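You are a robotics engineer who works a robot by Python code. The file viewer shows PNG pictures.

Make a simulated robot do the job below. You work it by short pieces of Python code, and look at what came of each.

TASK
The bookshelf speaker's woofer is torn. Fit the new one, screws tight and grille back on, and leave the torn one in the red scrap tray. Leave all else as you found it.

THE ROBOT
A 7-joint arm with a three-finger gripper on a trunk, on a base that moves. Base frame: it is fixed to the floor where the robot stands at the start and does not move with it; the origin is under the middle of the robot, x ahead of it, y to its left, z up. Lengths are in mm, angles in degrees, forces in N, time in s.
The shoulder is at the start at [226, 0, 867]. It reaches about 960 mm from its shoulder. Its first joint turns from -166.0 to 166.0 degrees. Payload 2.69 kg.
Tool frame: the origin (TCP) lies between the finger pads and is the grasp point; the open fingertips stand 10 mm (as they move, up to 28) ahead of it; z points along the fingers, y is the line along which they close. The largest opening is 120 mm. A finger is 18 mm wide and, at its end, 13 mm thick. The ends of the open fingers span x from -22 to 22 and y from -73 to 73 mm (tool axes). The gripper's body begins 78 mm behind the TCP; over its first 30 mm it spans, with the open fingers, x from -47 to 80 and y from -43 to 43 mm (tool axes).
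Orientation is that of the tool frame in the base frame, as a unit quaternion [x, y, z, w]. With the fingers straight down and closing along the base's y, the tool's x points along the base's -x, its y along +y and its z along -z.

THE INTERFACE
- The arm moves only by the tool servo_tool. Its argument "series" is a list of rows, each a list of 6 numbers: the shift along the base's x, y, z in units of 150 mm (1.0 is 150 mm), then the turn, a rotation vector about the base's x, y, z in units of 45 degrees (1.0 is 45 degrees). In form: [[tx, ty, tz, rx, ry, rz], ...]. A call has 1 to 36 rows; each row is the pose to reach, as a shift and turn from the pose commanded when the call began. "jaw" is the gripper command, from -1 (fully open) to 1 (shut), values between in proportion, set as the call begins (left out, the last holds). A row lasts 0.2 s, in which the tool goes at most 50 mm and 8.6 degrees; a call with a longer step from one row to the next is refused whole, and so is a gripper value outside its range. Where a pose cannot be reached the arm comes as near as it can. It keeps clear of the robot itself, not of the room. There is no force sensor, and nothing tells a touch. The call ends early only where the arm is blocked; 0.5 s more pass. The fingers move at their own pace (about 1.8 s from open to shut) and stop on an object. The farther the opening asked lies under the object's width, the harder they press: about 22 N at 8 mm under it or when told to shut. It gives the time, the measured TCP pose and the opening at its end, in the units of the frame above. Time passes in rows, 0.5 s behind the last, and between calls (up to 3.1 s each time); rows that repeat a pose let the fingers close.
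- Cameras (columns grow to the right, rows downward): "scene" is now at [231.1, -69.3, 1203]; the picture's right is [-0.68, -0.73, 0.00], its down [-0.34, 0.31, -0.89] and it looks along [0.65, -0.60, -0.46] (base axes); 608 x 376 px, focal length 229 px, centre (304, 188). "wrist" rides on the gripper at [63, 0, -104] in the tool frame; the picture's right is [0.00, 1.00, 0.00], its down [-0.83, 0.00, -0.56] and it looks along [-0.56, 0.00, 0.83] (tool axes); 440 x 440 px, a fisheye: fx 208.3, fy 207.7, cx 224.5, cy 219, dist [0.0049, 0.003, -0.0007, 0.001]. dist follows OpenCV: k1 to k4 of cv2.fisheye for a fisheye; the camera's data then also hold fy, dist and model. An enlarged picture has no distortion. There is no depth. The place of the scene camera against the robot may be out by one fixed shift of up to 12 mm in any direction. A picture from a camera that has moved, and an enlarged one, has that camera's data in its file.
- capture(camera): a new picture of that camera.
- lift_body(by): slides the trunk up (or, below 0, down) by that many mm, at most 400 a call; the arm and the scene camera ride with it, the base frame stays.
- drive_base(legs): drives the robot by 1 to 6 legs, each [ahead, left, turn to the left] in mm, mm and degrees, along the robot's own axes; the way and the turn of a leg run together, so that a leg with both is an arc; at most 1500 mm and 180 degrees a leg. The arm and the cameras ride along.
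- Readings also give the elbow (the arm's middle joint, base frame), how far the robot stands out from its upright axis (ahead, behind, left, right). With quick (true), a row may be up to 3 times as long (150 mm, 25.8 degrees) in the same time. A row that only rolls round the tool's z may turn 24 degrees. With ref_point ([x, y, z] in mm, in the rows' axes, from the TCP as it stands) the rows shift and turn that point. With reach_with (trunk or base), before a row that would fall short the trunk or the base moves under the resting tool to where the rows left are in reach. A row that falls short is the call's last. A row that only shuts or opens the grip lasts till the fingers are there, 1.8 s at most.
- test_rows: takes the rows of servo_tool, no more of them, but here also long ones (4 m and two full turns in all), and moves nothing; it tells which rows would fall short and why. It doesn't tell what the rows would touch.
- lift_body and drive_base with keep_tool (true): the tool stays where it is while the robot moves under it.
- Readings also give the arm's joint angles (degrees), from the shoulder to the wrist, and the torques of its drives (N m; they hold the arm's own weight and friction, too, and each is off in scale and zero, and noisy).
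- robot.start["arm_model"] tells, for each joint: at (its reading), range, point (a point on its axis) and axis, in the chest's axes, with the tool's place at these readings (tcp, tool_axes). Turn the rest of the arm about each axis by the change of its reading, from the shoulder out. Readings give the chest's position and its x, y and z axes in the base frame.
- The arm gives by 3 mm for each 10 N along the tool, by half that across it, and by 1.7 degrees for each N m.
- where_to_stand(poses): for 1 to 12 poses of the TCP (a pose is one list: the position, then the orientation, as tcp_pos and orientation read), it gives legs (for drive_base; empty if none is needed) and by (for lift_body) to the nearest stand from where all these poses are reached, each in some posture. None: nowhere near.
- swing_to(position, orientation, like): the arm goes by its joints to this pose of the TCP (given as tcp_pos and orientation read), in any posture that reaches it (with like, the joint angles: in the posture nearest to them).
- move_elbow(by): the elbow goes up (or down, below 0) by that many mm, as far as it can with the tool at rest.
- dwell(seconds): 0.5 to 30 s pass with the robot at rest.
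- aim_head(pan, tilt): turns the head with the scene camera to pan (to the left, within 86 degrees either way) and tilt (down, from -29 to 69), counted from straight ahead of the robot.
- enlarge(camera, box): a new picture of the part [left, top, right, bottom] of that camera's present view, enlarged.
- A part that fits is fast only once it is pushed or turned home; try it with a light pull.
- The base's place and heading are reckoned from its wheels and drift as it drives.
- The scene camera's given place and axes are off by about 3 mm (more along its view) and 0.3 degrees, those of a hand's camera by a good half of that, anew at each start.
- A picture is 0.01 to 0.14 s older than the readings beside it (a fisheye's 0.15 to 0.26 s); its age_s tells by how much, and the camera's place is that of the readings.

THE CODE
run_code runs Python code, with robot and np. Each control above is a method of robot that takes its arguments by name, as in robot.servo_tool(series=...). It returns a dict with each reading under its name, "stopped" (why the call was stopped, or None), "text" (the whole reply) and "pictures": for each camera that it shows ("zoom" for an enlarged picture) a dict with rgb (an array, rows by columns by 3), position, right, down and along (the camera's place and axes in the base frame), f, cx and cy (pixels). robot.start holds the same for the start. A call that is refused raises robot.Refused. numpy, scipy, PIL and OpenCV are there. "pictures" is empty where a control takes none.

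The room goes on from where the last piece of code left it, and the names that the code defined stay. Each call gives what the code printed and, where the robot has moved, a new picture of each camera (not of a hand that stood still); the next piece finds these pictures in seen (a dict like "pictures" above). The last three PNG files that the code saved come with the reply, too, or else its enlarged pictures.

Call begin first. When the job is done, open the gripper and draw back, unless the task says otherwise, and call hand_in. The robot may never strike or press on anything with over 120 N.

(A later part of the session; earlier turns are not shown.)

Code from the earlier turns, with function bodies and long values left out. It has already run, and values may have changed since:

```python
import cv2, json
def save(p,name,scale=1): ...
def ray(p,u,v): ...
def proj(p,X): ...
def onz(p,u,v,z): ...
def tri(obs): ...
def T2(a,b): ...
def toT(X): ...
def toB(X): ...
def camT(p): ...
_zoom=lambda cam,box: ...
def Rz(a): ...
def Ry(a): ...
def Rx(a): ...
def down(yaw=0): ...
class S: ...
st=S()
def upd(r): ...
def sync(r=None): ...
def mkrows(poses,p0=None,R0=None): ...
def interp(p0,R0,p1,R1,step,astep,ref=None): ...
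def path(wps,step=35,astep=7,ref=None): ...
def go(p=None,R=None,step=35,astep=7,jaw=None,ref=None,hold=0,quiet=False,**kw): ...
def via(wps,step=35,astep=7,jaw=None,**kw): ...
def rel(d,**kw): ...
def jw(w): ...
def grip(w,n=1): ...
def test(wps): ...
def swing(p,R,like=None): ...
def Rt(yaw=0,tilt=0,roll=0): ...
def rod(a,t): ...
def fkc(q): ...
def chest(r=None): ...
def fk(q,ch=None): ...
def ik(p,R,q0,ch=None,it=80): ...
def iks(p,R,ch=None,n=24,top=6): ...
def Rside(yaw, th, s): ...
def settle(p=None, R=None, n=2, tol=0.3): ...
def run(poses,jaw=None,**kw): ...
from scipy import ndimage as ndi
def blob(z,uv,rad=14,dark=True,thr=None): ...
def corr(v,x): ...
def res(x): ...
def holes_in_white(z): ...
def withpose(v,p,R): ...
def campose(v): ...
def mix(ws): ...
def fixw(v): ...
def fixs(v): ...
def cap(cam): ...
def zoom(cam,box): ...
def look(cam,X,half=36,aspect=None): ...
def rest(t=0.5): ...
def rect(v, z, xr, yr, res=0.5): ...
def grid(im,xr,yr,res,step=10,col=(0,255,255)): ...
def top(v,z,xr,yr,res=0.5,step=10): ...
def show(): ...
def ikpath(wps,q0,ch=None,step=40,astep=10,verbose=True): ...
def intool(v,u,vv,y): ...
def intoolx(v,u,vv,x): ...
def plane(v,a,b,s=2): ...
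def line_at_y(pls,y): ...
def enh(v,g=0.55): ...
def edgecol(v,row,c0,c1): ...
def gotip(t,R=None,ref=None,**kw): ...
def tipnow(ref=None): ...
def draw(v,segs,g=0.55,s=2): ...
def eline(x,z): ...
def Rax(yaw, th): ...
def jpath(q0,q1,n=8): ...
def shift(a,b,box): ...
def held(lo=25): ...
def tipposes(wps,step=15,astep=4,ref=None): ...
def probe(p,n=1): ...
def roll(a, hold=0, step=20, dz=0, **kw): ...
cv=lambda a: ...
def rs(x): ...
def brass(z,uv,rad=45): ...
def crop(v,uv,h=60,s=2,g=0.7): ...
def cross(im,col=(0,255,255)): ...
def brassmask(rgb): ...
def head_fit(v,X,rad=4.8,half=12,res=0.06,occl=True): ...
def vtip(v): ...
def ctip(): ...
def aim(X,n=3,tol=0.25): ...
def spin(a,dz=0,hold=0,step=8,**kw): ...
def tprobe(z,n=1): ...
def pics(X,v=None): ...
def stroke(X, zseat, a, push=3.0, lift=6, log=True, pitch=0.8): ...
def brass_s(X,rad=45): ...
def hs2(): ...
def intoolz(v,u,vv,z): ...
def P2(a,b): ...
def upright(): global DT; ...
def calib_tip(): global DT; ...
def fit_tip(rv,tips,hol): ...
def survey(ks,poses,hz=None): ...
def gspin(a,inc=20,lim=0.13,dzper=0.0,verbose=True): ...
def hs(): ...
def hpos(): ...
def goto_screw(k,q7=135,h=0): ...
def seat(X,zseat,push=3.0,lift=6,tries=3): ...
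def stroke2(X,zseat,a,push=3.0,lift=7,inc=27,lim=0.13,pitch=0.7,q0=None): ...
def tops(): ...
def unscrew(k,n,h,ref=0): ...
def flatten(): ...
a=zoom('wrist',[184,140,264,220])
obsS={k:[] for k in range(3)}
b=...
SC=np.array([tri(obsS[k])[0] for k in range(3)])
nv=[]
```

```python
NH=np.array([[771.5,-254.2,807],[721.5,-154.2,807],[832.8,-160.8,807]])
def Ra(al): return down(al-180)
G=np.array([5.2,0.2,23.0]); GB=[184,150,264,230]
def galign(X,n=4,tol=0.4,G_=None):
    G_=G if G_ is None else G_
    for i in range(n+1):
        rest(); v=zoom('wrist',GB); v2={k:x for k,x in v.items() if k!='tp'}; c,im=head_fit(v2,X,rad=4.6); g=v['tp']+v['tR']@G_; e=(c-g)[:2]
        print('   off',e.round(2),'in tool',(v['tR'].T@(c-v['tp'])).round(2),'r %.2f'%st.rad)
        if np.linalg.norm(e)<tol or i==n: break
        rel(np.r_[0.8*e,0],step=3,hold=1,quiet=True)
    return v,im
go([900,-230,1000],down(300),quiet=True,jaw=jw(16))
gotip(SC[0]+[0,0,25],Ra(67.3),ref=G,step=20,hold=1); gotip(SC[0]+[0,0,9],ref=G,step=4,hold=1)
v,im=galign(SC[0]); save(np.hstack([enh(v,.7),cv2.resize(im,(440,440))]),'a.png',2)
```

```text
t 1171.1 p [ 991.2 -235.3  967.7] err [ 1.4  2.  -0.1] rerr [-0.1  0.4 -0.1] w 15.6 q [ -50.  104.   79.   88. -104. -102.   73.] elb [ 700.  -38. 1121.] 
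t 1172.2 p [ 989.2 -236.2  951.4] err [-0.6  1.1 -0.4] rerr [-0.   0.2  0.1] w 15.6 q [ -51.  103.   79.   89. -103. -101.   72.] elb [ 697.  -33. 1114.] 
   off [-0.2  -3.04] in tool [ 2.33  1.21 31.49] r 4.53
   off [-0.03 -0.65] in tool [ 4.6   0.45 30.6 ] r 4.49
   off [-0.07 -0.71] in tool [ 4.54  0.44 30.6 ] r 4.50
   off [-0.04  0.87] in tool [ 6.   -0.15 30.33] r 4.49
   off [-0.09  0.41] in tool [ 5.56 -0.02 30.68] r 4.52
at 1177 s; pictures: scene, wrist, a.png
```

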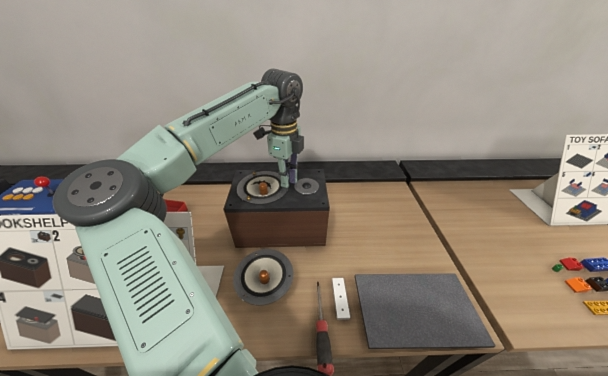

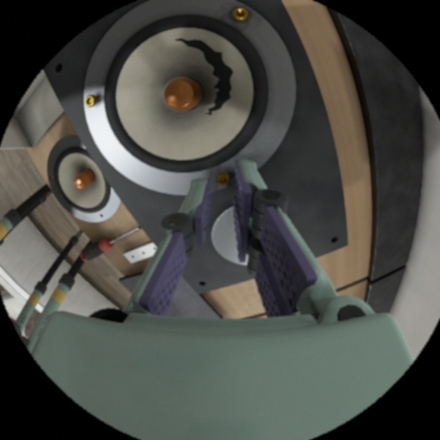

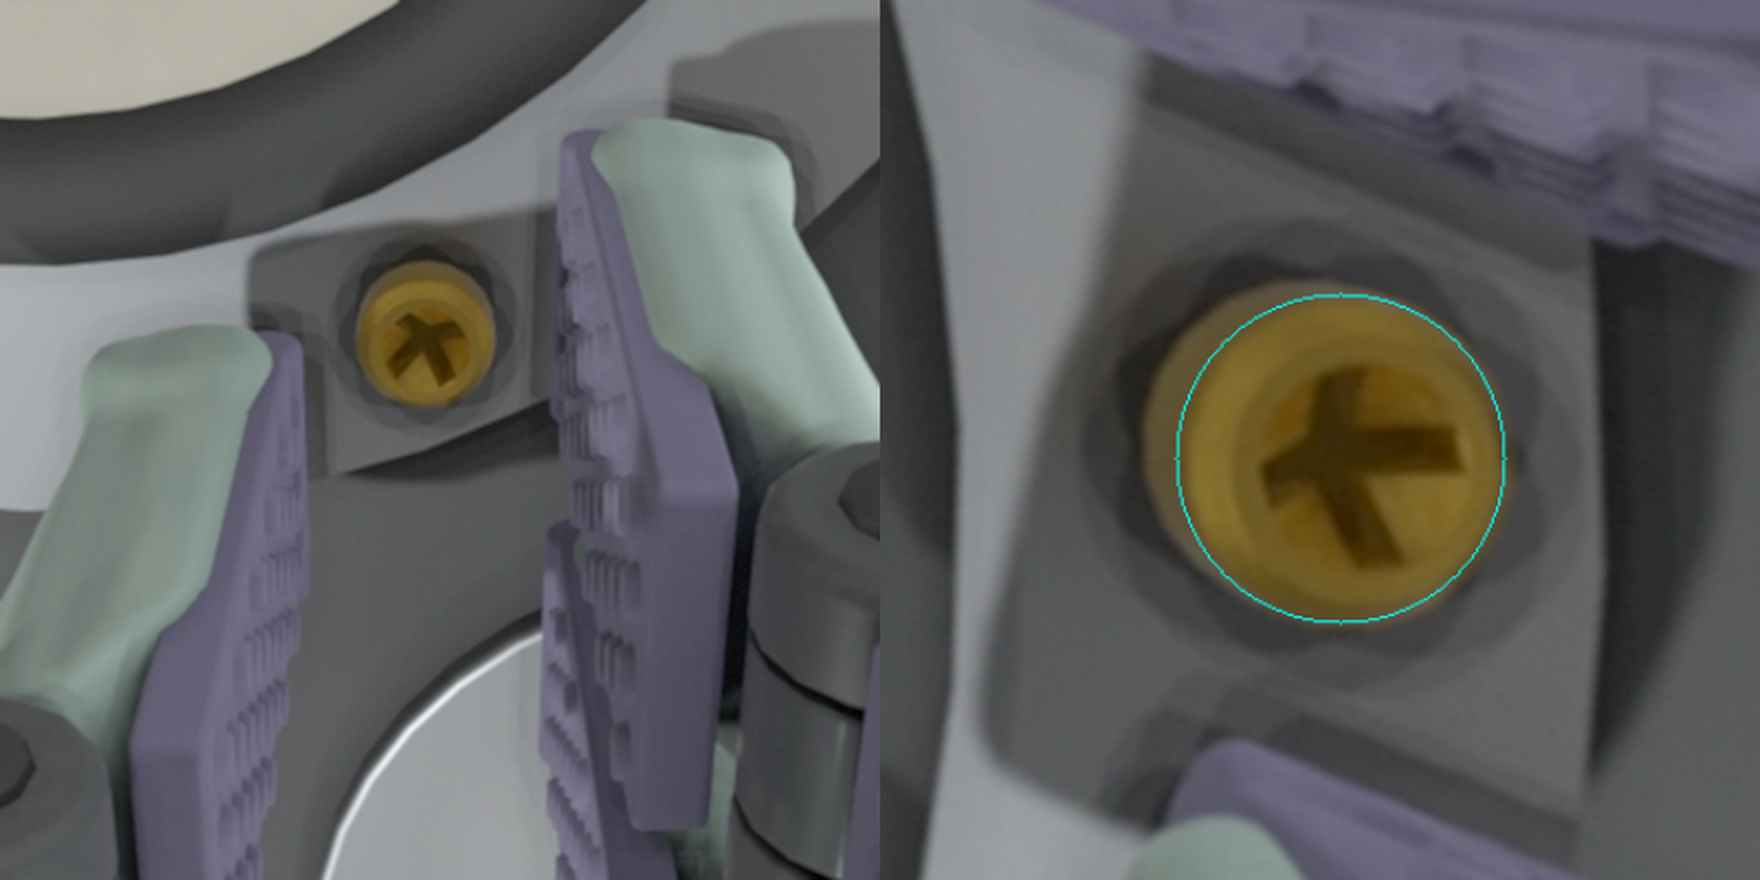

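```python
G=np.array([4.9,0.2,23.0])
print(st.tau[1:5]); rel([0,0,-7.8],step=2,hold=1); v,im=galign(SC[0],n=2,tol=0.5); print(st.tau[1:5])
grip(0,1); rest(); show(); print(st.tau[1:7]); v2=zoom('wrist',GB)
save(np.hstack([enh(v,.7),enh(v2,.7)]),'a.png',2); save(look('scene',SC[0],half=19),'b.png',2)
```

```text
[20.04 -9.17 -1.68  0.01]
t 1178.1 p [ 989.  -239.1  943.2] err [-0.6  1.  -0.8] rerr [-0.   0.2  0.1] w 15.6 q [ -51.  103.   80.   90. -103. -100.   72.] elb [ 699.  -33. 1114.] 
   off [-0.02  0.52] in tool [ 5.38 -0.01 23.37] r 4.48
   off [-1.16  0.28] in tool [ 4.72 -0.97 24.05] r 4.50
   off [-1.15  0.29] in tool [ 4.72 -0.97 24.1 ] r 4.51
[20.09 -9.27 -1.62  0.04]
t 1181.4 p [ 989.2 -237.8  943.2] err [ 0.6  1.7 -0.8] rerr [-0.   0.2  0.1] w 8.8 q [ -51.  103.   80.   90. -103. -100.   72.] elb [ 699.  -33. 1110.] 
t 1181.9 p [ 989.2 -237.9  943.2] err [ 0.6  1.6 -0.8] rerr [-0.   0.2  0.1] w 8.8 q [ -51.  103.   80.   90. -103. -100.   72.] elb [ 699.  -33. 1110.] 
[20.17 -9.31 -1.64 -0.03  0.03 -0.03]
at 1182 s; pictures: scene, wrist, a.png, b.png
```

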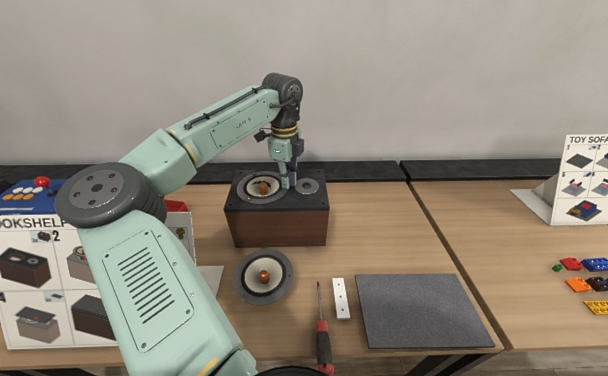

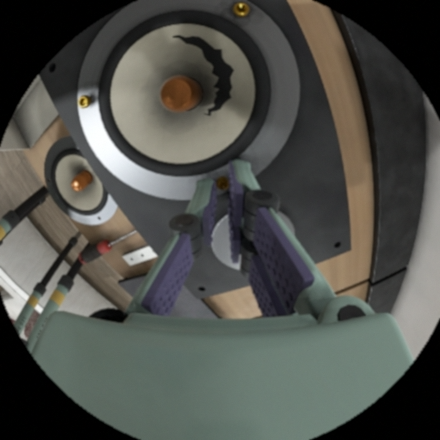

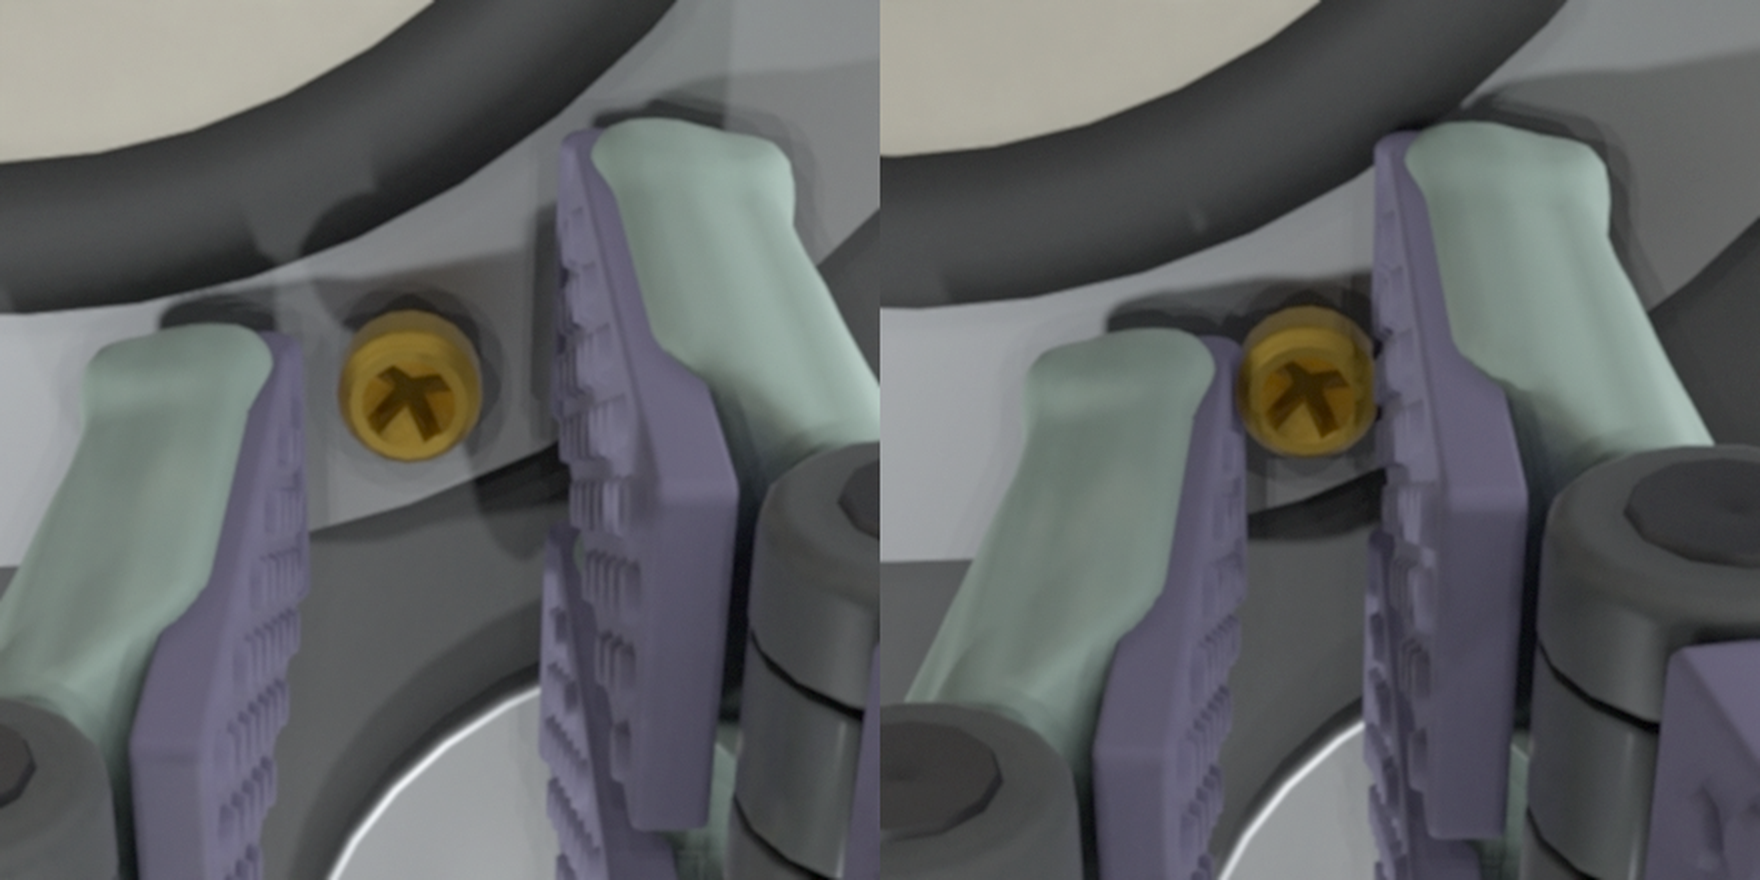

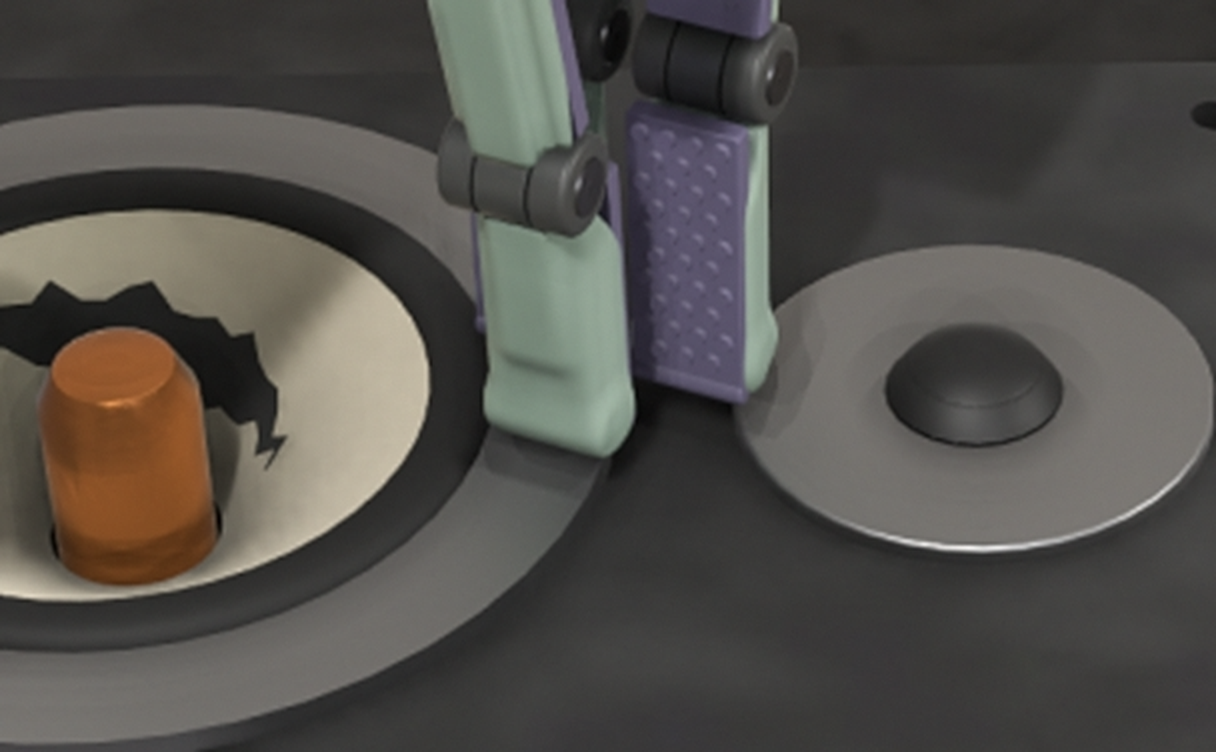

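```python
import inspect
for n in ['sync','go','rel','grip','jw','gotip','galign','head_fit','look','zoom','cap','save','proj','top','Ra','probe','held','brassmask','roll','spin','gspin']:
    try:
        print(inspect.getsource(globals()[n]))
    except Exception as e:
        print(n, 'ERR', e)
print(st['p'],st['w'],st['q'])
print(GB,G)
```

```text
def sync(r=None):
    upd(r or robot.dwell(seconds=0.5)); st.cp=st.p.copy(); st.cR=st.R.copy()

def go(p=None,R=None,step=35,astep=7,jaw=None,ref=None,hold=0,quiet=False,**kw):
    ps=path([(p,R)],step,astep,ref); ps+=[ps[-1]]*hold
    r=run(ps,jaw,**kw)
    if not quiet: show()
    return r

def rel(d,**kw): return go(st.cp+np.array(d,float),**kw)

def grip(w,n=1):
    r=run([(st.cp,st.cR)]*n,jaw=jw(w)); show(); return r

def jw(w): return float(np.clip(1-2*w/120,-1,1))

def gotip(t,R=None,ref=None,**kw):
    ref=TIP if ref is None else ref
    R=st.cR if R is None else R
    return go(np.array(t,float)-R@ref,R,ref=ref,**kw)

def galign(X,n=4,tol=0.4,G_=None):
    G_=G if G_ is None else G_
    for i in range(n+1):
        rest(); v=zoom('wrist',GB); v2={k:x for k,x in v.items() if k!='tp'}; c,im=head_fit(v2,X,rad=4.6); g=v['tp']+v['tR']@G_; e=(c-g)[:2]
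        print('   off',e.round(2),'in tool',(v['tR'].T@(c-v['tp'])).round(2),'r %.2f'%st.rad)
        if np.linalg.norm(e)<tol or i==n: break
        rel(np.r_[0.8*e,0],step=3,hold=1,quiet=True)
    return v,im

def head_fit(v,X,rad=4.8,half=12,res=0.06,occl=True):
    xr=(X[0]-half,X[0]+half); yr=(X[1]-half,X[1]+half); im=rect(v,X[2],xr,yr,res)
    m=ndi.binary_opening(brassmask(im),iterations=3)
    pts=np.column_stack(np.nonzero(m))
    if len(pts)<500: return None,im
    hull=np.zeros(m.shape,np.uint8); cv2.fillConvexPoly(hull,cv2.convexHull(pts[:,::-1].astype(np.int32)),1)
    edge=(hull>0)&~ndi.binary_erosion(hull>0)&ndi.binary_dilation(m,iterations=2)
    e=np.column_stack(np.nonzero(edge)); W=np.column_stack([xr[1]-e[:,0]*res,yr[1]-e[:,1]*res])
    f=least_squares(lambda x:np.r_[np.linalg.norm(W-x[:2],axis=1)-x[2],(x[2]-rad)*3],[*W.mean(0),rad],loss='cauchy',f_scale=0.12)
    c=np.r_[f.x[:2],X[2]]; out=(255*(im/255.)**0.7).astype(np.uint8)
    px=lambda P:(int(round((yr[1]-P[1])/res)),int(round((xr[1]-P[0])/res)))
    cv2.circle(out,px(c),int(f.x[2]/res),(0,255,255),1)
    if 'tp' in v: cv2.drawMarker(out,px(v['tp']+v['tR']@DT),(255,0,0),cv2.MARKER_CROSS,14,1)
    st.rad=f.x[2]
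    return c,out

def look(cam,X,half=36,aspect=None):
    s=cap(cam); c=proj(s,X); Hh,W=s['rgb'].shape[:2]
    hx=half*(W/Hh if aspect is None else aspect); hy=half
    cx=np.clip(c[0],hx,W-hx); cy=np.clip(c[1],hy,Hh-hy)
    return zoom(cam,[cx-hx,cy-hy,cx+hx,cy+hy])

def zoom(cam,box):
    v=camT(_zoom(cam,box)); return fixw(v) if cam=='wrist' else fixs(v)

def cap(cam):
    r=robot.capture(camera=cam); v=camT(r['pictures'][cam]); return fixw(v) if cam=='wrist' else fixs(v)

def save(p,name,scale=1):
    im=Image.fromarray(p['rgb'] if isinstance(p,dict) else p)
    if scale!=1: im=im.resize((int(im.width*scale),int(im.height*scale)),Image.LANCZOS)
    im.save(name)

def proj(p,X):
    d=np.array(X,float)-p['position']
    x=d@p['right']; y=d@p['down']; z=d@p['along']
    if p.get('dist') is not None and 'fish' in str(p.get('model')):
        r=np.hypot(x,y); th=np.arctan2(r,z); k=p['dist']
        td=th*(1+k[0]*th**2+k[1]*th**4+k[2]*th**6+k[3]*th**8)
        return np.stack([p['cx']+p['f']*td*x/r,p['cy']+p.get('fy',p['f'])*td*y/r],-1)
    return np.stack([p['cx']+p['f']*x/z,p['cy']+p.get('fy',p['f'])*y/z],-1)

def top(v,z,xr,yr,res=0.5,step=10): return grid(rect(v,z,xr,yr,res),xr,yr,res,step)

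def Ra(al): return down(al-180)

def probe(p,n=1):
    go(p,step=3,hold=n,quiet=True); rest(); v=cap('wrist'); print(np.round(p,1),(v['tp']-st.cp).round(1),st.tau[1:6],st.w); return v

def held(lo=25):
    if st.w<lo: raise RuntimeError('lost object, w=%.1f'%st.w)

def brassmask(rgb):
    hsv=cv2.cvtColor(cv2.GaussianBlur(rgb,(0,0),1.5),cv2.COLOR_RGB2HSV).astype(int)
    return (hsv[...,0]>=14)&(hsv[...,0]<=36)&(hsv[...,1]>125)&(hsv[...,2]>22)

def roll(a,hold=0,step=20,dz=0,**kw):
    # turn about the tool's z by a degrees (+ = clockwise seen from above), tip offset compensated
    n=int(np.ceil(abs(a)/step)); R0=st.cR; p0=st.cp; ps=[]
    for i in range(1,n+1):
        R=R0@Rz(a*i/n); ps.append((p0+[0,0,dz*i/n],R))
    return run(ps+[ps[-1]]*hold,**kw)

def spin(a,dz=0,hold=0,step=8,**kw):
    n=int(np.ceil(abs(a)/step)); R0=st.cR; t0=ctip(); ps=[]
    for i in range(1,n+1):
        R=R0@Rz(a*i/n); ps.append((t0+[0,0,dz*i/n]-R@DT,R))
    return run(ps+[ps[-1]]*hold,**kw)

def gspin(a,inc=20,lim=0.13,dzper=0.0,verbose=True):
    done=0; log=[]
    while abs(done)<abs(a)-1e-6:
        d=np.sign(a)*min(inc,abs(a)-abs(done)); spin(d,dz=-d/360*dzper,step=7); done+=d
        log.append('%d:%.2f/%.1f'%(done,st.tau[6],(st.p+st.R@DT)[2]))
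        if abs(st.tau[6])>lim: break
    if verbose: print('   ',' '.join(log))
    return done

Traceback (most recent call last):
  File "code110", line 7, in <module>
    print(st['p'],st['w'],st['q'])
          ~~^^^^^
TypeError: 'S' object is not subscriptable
at 1182 s; pictures: none, as the robot has not moved
```

```python
print(st.p,st.cp,st.w,st.q,GB,G)
va=zoom('wrist',GB)
rel([0,0,4],step=1,hold=1)
vb=zoom('wrist',GB)
print(st.tau)
save(np.hstack([enh(va['rgb']),enh(vb['rgb'])]),'a.png',1.5)
```

```text
[ 989.2  -237.89  943.2 ] [ 988.61 -239.48  944.  ] 8.8 [ -50.6  102.7   80.4   90.  -103.   -99.5   71.6] [184, 150, 264, 230] [ 4.9  0.2 23. ]
t 1183.1 p [ 989.7 -237.2  947. ] err [ 1.1  2.2 -1. ] rerr [-0.   0.2  0.1] w 8.8 q [ -51.  103.   80.   90. -103. -100.   72.] elb [ 700.  -34. 1114.] 
[ 0.75 20.44 -9.17 -1.78 -0.01 -0.04 -0.04]
Traceback (most recent call last):
  File "code111", line 6, in <module>
    save(np.hstack([enh(va['rgb']),enh(vb['rgb'])]),'a.png',1.5)
                    ~~~^^^^^^^^^^^
  File "code27", line 10, in enh
    return (255*(v['rgb']/255.)**g).astype(np.uint8)
                 ~^^^^^^^
IndexError: only integers, slices (`:`), ellipsis (`...`), numpy.newaxis (`None`) and integer or boolean arrays are valid indices
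at 1183 s; pictures: scene, wrist, 1837_zoom.png, 1839_zoom.png
```

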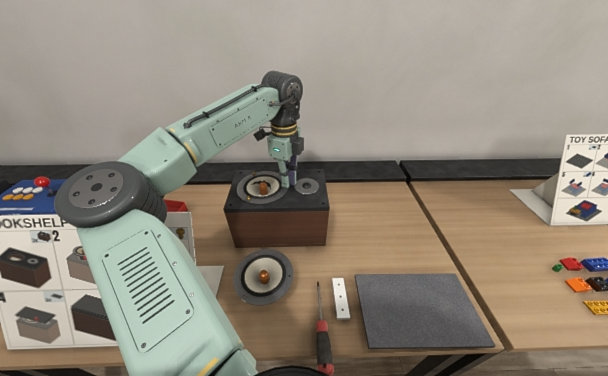

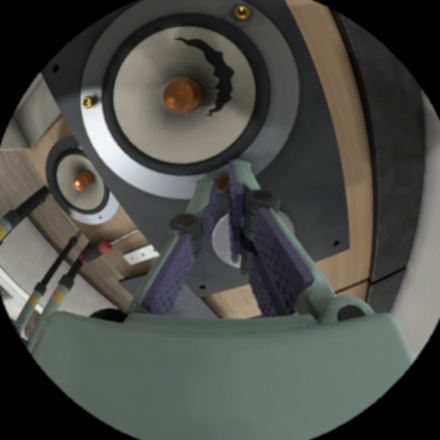

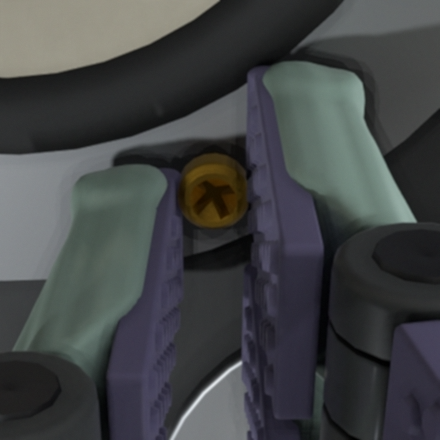

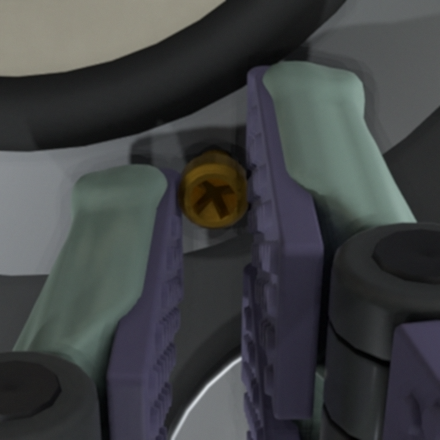

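```python
rel([0,0,8],step=2,hold=1)
vb=zoom('wrist',GB)
rel([0,0,18],step=4,hold=1)
vc=zoom('wrist',GB)
s=look('scene',st.p+st.R@G,half=18)
save(np.hstack([enh(vb),enh(vc)]),'a.png',1.5); save(enh(s),'b.png',1.5)
```

```text
t 1184.3 p [ 989.4 -239.4  955.9] err [ 0.8  0.1 -0.1] rerr [-0.   0.2  0.1] w 8.8 q [ -50.  103.   79.   89. -104. -101.   72.] elb [ 705.  -36. 1119.] 
t 1185.6 p [ 988.5 -239.5  973.6] err [-0.1 -0.  -0.4] rerr [-0.   0.2  0.1] w 8.8 q [ -50.  104.   78.   88. -104. -102.   72.] elb [ 701.  -39. 1126.]
at 1186 s; pictures: scene, wrist, a.png, b.png
```

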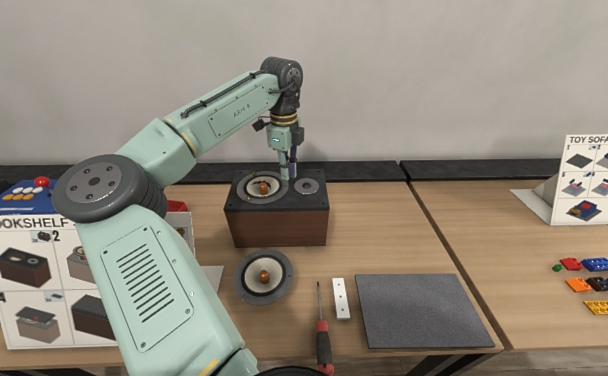

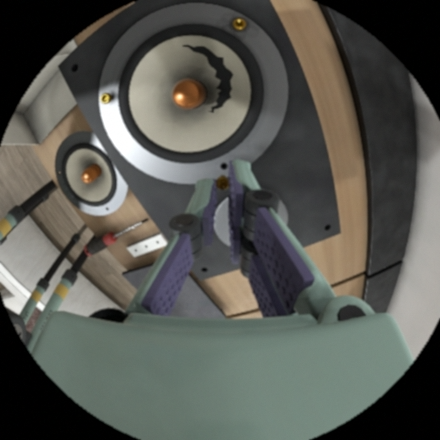

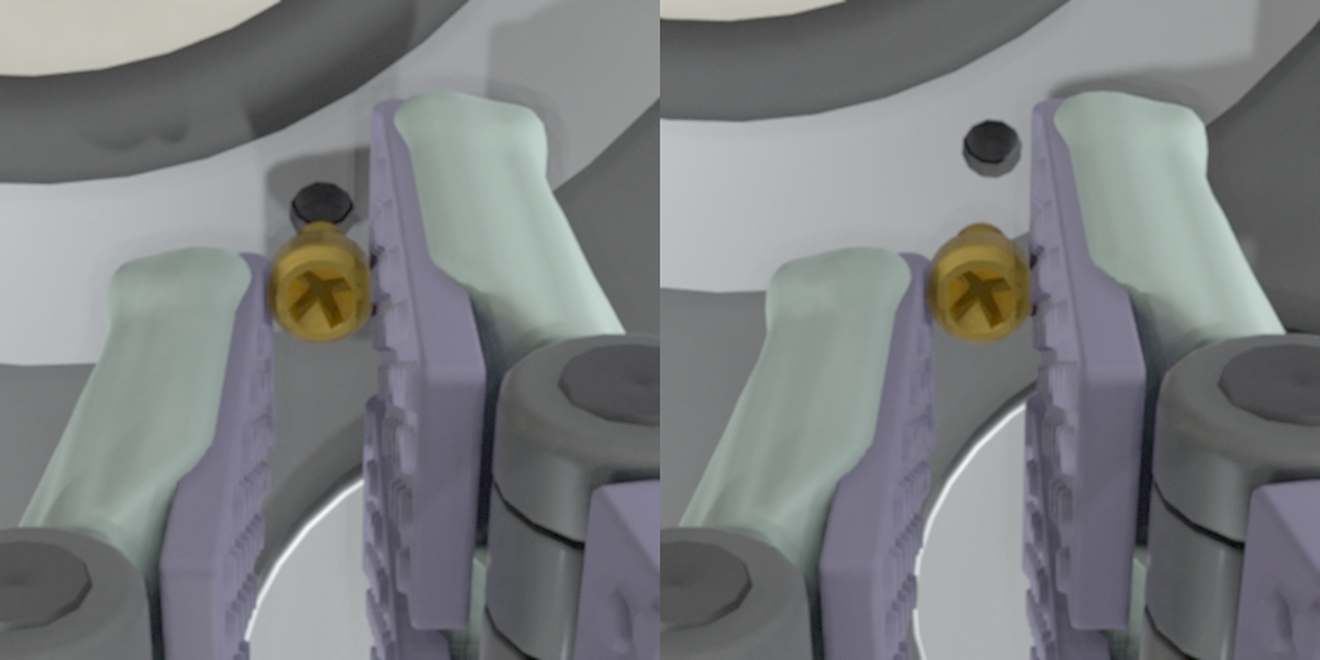

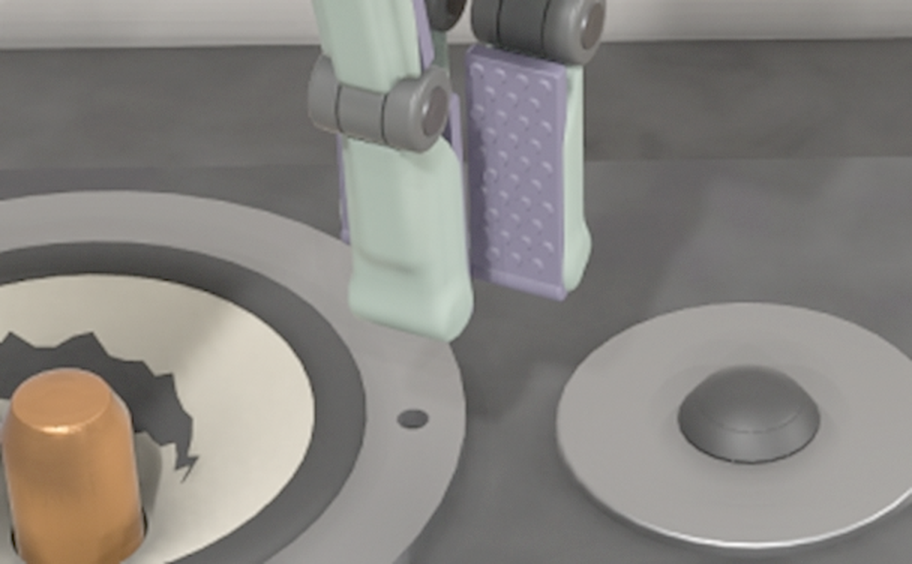

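```python
v0={k:x for k,x in vc.items()}
# shank tip upper edge
for zt in [30,31,32,33,34,35]:
    P=vc['tp']+vc['tR']@np.array([4.7+2,0.1,zt]); print(zt,proj(vc,P).round(1)*1.5)
print(NH)
R=Ra(62)
tgt=np.r_[NH[0][:2],0]-R@G*[1,1,0]; tgt[2]=985
print(tgt)
print(test([(st.cp+[0,0,12],st.cR),(tgt,R),(tgt-[0,0,150],R)]))
```

```text
30 [319.65 245.85]
31 [319.8 241.5]
32 [319.8 237. ]
33 [319.95 232.8 ]
34 [319.95 228.45]
35 [320.1  224.25]
[[ 771.5 -254.2  807. ]
 [ 721.5 -154.2  807. ]
 [ 832.8 -160.8  807. ]]
[ 769.02 -258.43  985.  ]
every row is in reach
{'stopped': None, 'text': 'every row is in reach', 'every row is in reach': '', 'pictures': {}}
at 1186 s; pictures: scene, wrist
```

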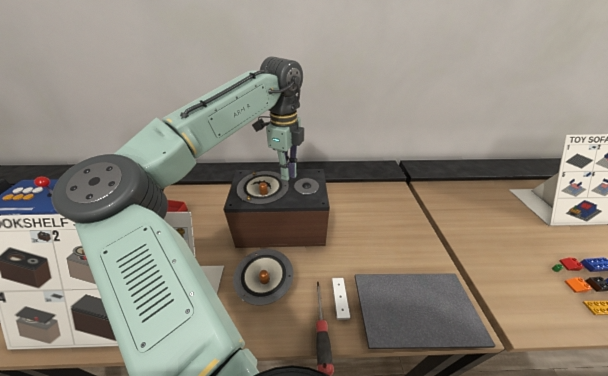

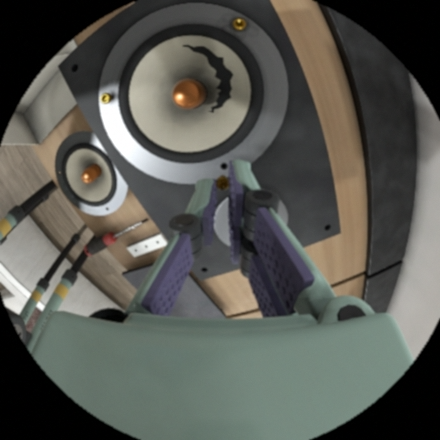

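```python
rel([0,0,12],step=6,quiet=True)
go(tgt,R,step=20,astep=3)
go(tgt-[0,0,90],R,step=15,hold=1)
rest()
vc=zoom('wrist',GB)
s=look('scene',st.p+st.R@G,half=18)
save(enh(vc),'a.png',1.5); save(enh(s),'b.png',1.5)
```

```text
t 1189.3 p [ 769.5 -257.5  986.1] err [0.5 0.9 1.1] rerr [0.1 0.1 0. ] w 8.8 q [ -73.  104.   61.  129. -120. -102.   55.] elb [ 583.   37. 1130.] 
t 1190.8 p [ 768.6 -258.5  892.9] err [-0.4 -0.1 -2.1] rerr [0.  0.2 0. ] w 8.8 q [ -74.   98.   74.  136. -108.  -95.   54.] elb [ 584.   49. 1086.]
at 1191 s; pictures: scene, wrist, a.png, b.png
```

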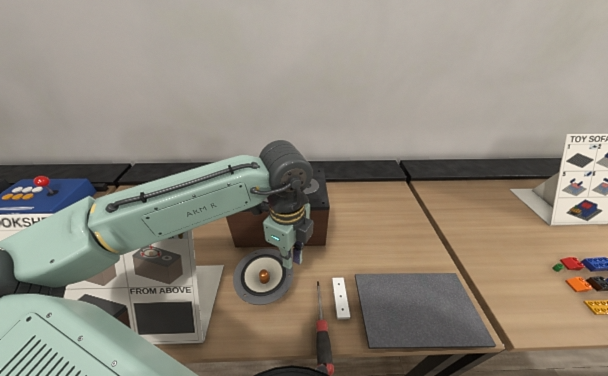

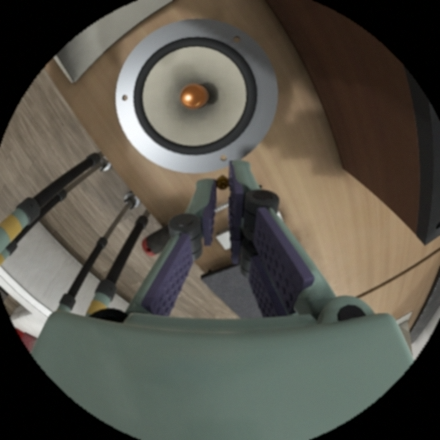

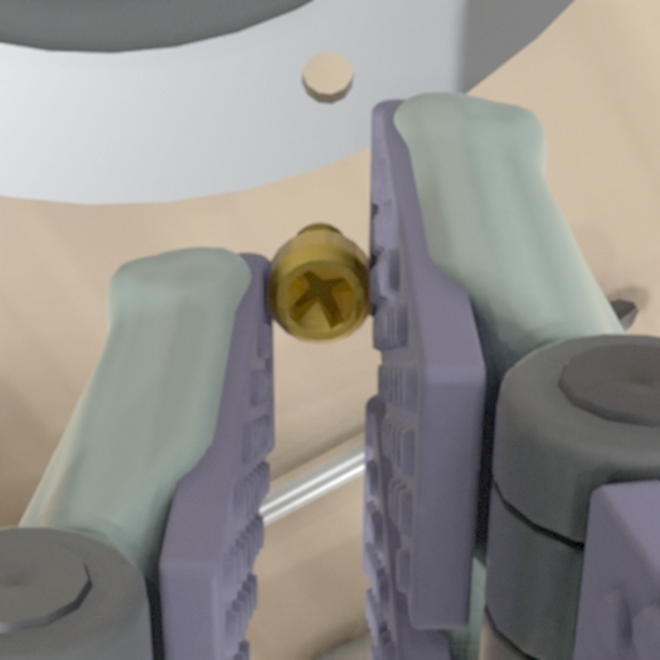

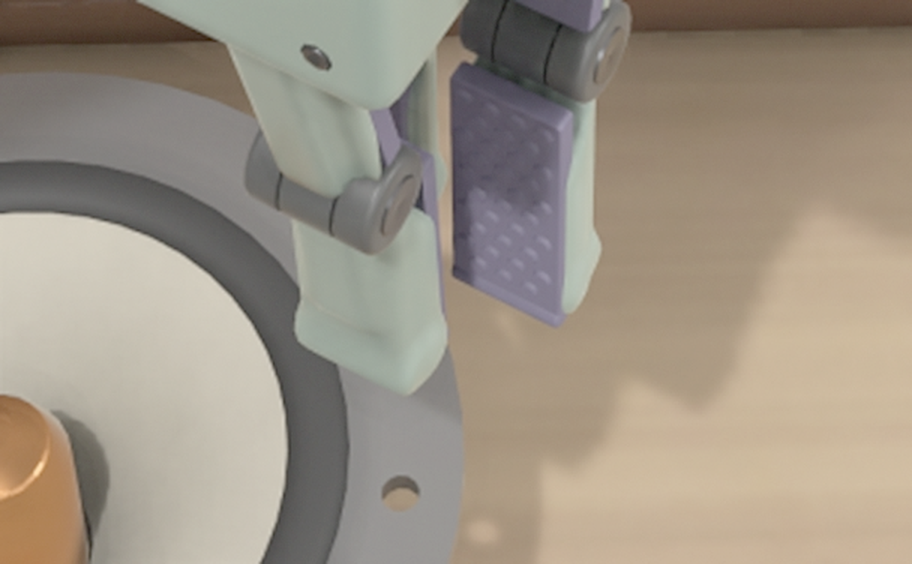

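```python
def hole_fit(v,X,half=7,res=0.05,rad=2.9,thr=16):
    xr=(X[0]-half,X[0]+half); yr=(X[1]-half,X[1]+half); im=rect(v,X[2],xr,yr,res)
    b=cv2.GaussianBlur(im,(0,0),1.5).astype(float); n=b.shape[0]
    yy,xx=np.mgrid[:n,:b.shape[1]]; 
    g=b.mean(2); gr=np.hypot(*np.gradient(cv2.GaussianBlur(g,(0,0),1.5)))
    gc=np.sqrt(sum(np.hypot(*np.gradient(b[...,k]))**2 for k in range(3)))
    gc=np.minimum(gc,np.percentile(gc,93))
    r=rad/res; k=int(r+6); ky,kx=np.mgrid[-k:k+1,-k:k+1]; ker=np.exp(-(np.hypot(kx,ky)-r)**2/(2*2.0**2)); ker/=ker.sum()
    sc=cv2.filter2D(gc,-1,ker,borderType=cv2.BORDER_CONSTANT); i,j=np.unravel_index(sc.argmax(),sc.shape)
    c=np.array([xr[1]-i*res,yr[1]-j*res,X[2]]); out=(255*(im/255.)**0.7).astype(np.uint8)
    cv2.circle(out,(int(j),int(i)),int(r),(255,0,0),1)
    return c,out
ims=[]; X=NH[0].copy(); obs=[]
for z in [895,870,852]:
    p=st.cp.copy(); p[2]=z; go(p,step=8,hold=1,quiet=True); rest()
    v=zoom('wrist',GB); c,im=hole_fit(v,X); ims.append(im); obs.append((v,c))
    print(z,c.round(2),'in tool',(v['tR'].T@(c-v['tp'])).round(2),v['tp'].round(1))
save(np.hstack(ims),'a.png',1.3); save(enh(v),'b.png',1.5)
```

```text
895 [ 771.3  -255.05  807.  ] in tool [ 4.07  0.6  87.4 ] [ 769.  -258.6  894.4]
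870 [ 771.45 -255.4   807.  ] in tool [ 3.34  0.66 62.89] [ 769.4 -258.2  869.9]
852 [ 770.7  -255.05  807.  ] in tool [ 3.96  1.42 44.31] [ 767.6 -258.   851.3]
at 1195 s; pictures: scene, wrist, a.png, b.png
```

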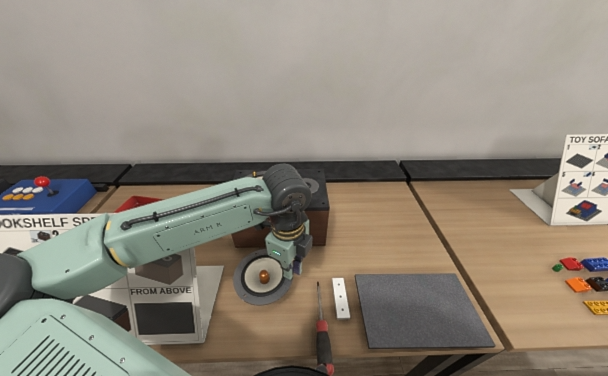

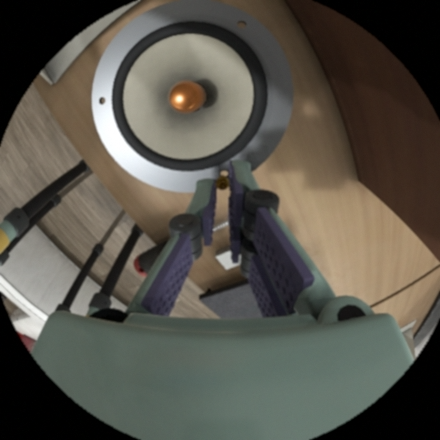

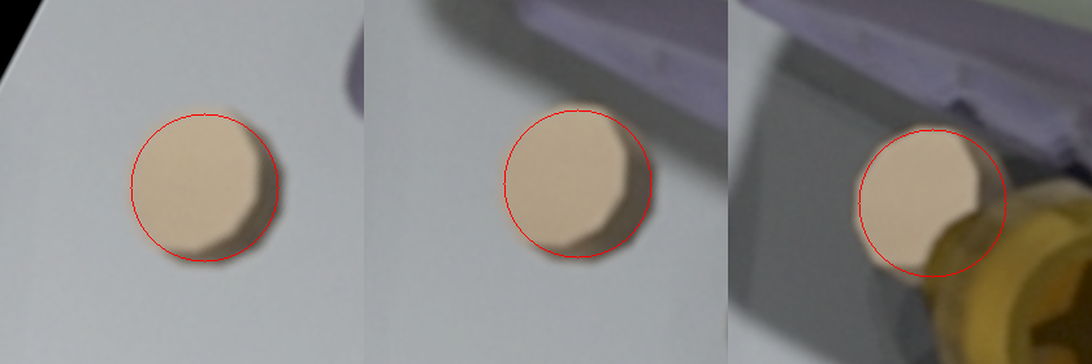

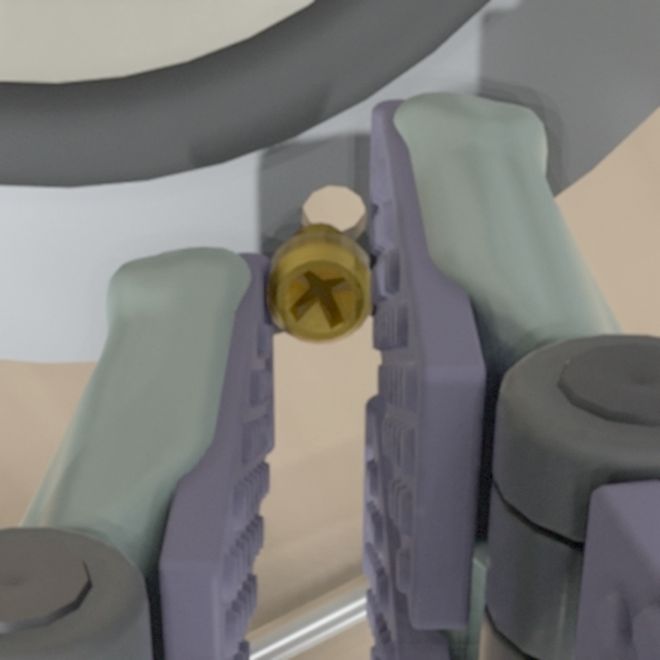

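```python
GS=np.array([4.7,0.1])
def halign(X,n=4,tol=0.45,gs=None):
    gs=GS if gs is None else gs
    for i in range(n+1):
        rest(); v=zoom('wrist',GB); c,im=hole_fit(v,X,rad=3.0); t=v['tR'].T@(c-v['tp']); e=t[:2]-gs
        print('   hole',c.round(2),'in tool',t.round(2))
        if np.linalg.norm(e)<tol or i==n: break
        d=v['tR']@np.r_[e,0]; d[2]=0
        rel(0.8*d,step=3,hold=1,quiet=True)
    return v,im
print('old hole ref',(vb['tR'].T@(hole_fit(vb,np.r_[SC[0][:2],914.8],rad=3.0)[0]-vb['tp'])).round(2))
X=np.array([771.2,-255.1,807])
v,im=halign(X)
save(im,'a.png',1.3); save(enh(v),'b.png',1.5)
```

```text
old hole ref [ 5.25  0.2  41.39]
   hole [ 770.6 -255.1  807. ] in tool [ 3.86  1.35 44.3 ]
   hole [ 770.75 -254.55  807.  ] in tool [ 4.02  0.04 44.94]
   hole [ 770.85 -255.    807.  ] in tool [ 4.87 -0.47 45.03]
   hole [ 771.   -253.55  807.  ] in tool [ 5.18 -0.48 44.09]
   hole [ 771.2  -255.15  807.  ] in tool [ 3.5   1.46 45.34]
at 1200 s; pictures: scene, wrist, a.png, b.png
```

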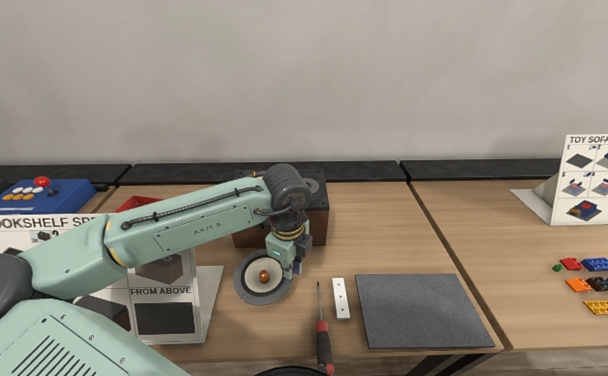

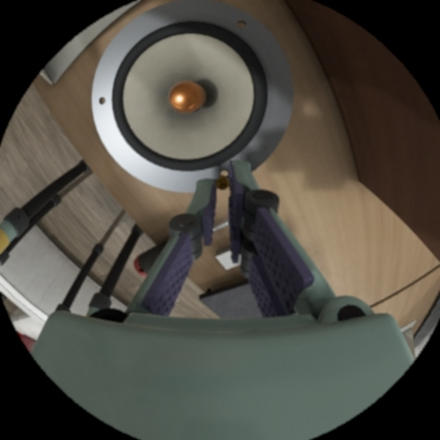

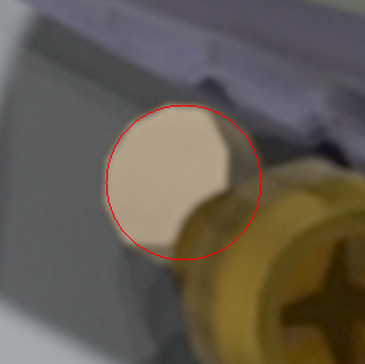

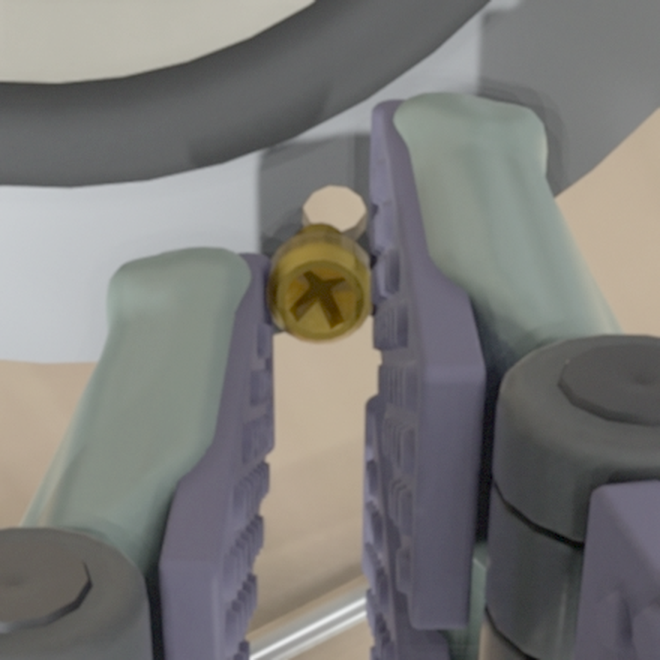

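```python
def halign2(X,z,n=5,tol=0.5,gs=None,up=8,gain=0.8):
    gs=GS if gs is None else gs
    p=st.cp.copy(); p[2]=z
    for i in range(n+1):
        go(p+[0,0,up],step=8,hold=1,quiet=True); go(p,step=2,hold=1,quiet=True)
        rest(); v=zoom('wrist',GB); c,im=hole_fit(v,X,rad=3.0); t=v['tR'].T@(c-v['tp']); e=t[:2]-gs
        print('   cmd',p.round(2),'hole',c.round(2),'in tool',t.round(2))
        if np.linalg.norm(e)<tol or i==n: break
        d=v['tR']@np.r_[e,0]; d[2]=0; p=p+gain*d
    return v,im
GS=np.array([4.8,0.15])
v,im=halign2(X,847.5)
save(im,'a.png',1.3); save(enh(v),'b.png',1.5)
```

```text
cmd [ 768.73 -259.07  847.5 ] hole [ 771.2  -254.45  807.  ] in tool [ 3.07  0.56 40.79]
   cmd [ 768.37 -260.44  847.5 ] hole [ 770.85 -254.65  807.  ] in tool [ 5.3   0.08 39.62]
   cmd [ 768.51 -260.06  847.5 ] hole [ 771.3  -254.95  807.  ] in tool [ 4.1   0.08 39.35]
   cmd [ 768.2  -260.53  847.5 ] hole [ 771.   -254.45  807.  ] in tool [ 4.95  0.26 38.81]
at 1210 s; pictures: scene, wrist, a.png, b.png
```

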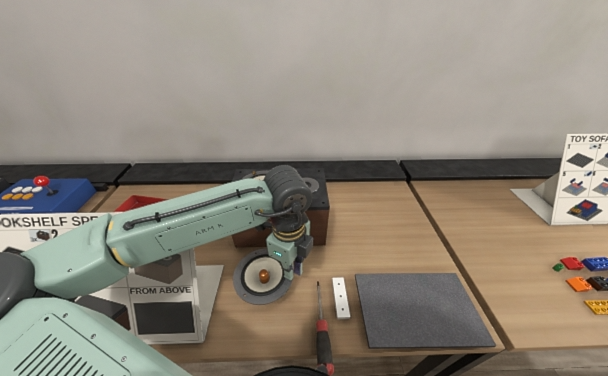

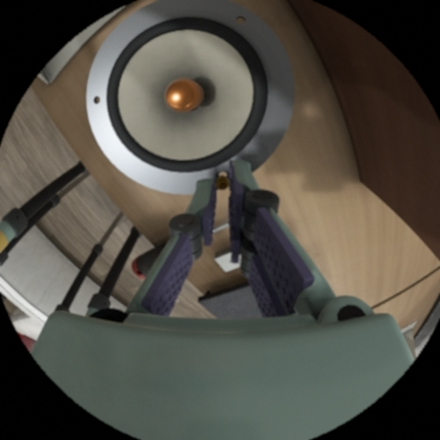

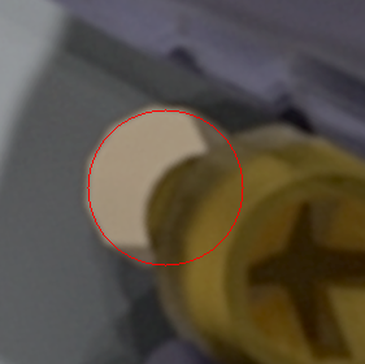

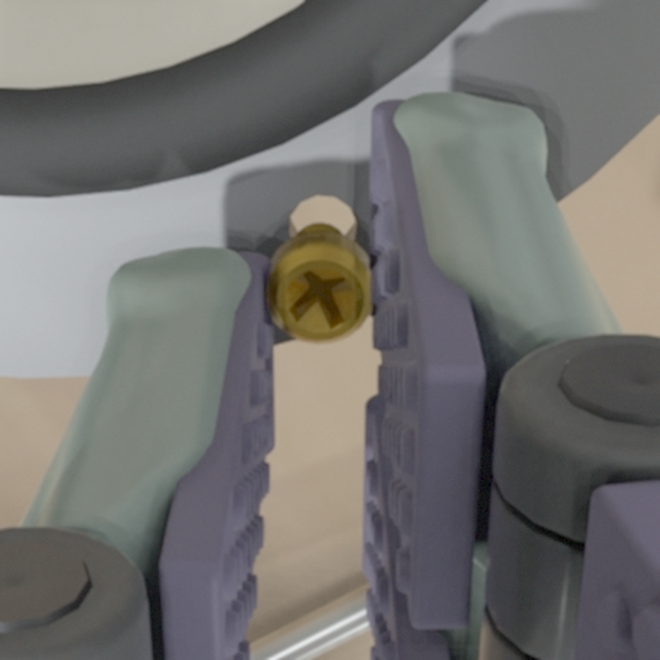

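```python
def headpx(v):
    m=ndi.binary_opening(brassmask(v['rgb']),iterations=2); m[:100]=0; m[270:]=0; m[:,:150]=0; m[:,280:]=0
    yy,xx=np.nonzero(m); return np.array([xx.mean(),yy.mean(),yy.min(),yy.max()])
def sink(zs,lim=2.5):
    v=zoom('wrist',GB); h0=headpx(v); ims=[enh(v)[90:270,130:300]]; print('start',h0.round(1))
    for z in zs:
        p=st.cp.copy(); p[2]=z; go(p,step=2,hold=1,quiet=True); v=zoom('wrist',GB); h=headpx(v); ims.append(enh(v)[90:270,130:300])
        print(z,v['tp'].round(1),(h-h0).round(1),st.w,st.tau[1:6])
        if np.abs(h-h0)[[0,3]].max()>lim: print('moved'); break
    return v,ims
v,ims=sink([845.5,843.5,841.5,839.5])
save(np.hstack(ims),'a.png',1.8)
```

```text
start [212.7 190.5 149.  227. ]
845.5 [ 767.7 -259.7  843.5] [0.4 0.2 0.  0. ] 8.8 [12.69 -7.2  -1.2   0.07  0.07]
843.5 [ 767.9 -260.2  842.9] [0.  0.2 0.  0. ] 8.8 [12.72 -7.22 -1.03  0.08  0.09]
841.5 [ 768.1 -259.1  841.6] [0.4 0.6 0.  1. ] 8.8 [13.02 -7.55 -1.17  0.02  0.01]
839.5 [ 767.8 -259.1  838.2] [0.5 0.6 0.  1. ] 8.8 [12.72 -7.26 -1.06  0.08  0.08]
at 1212 s; pictures: scene, wrist, a.png
```

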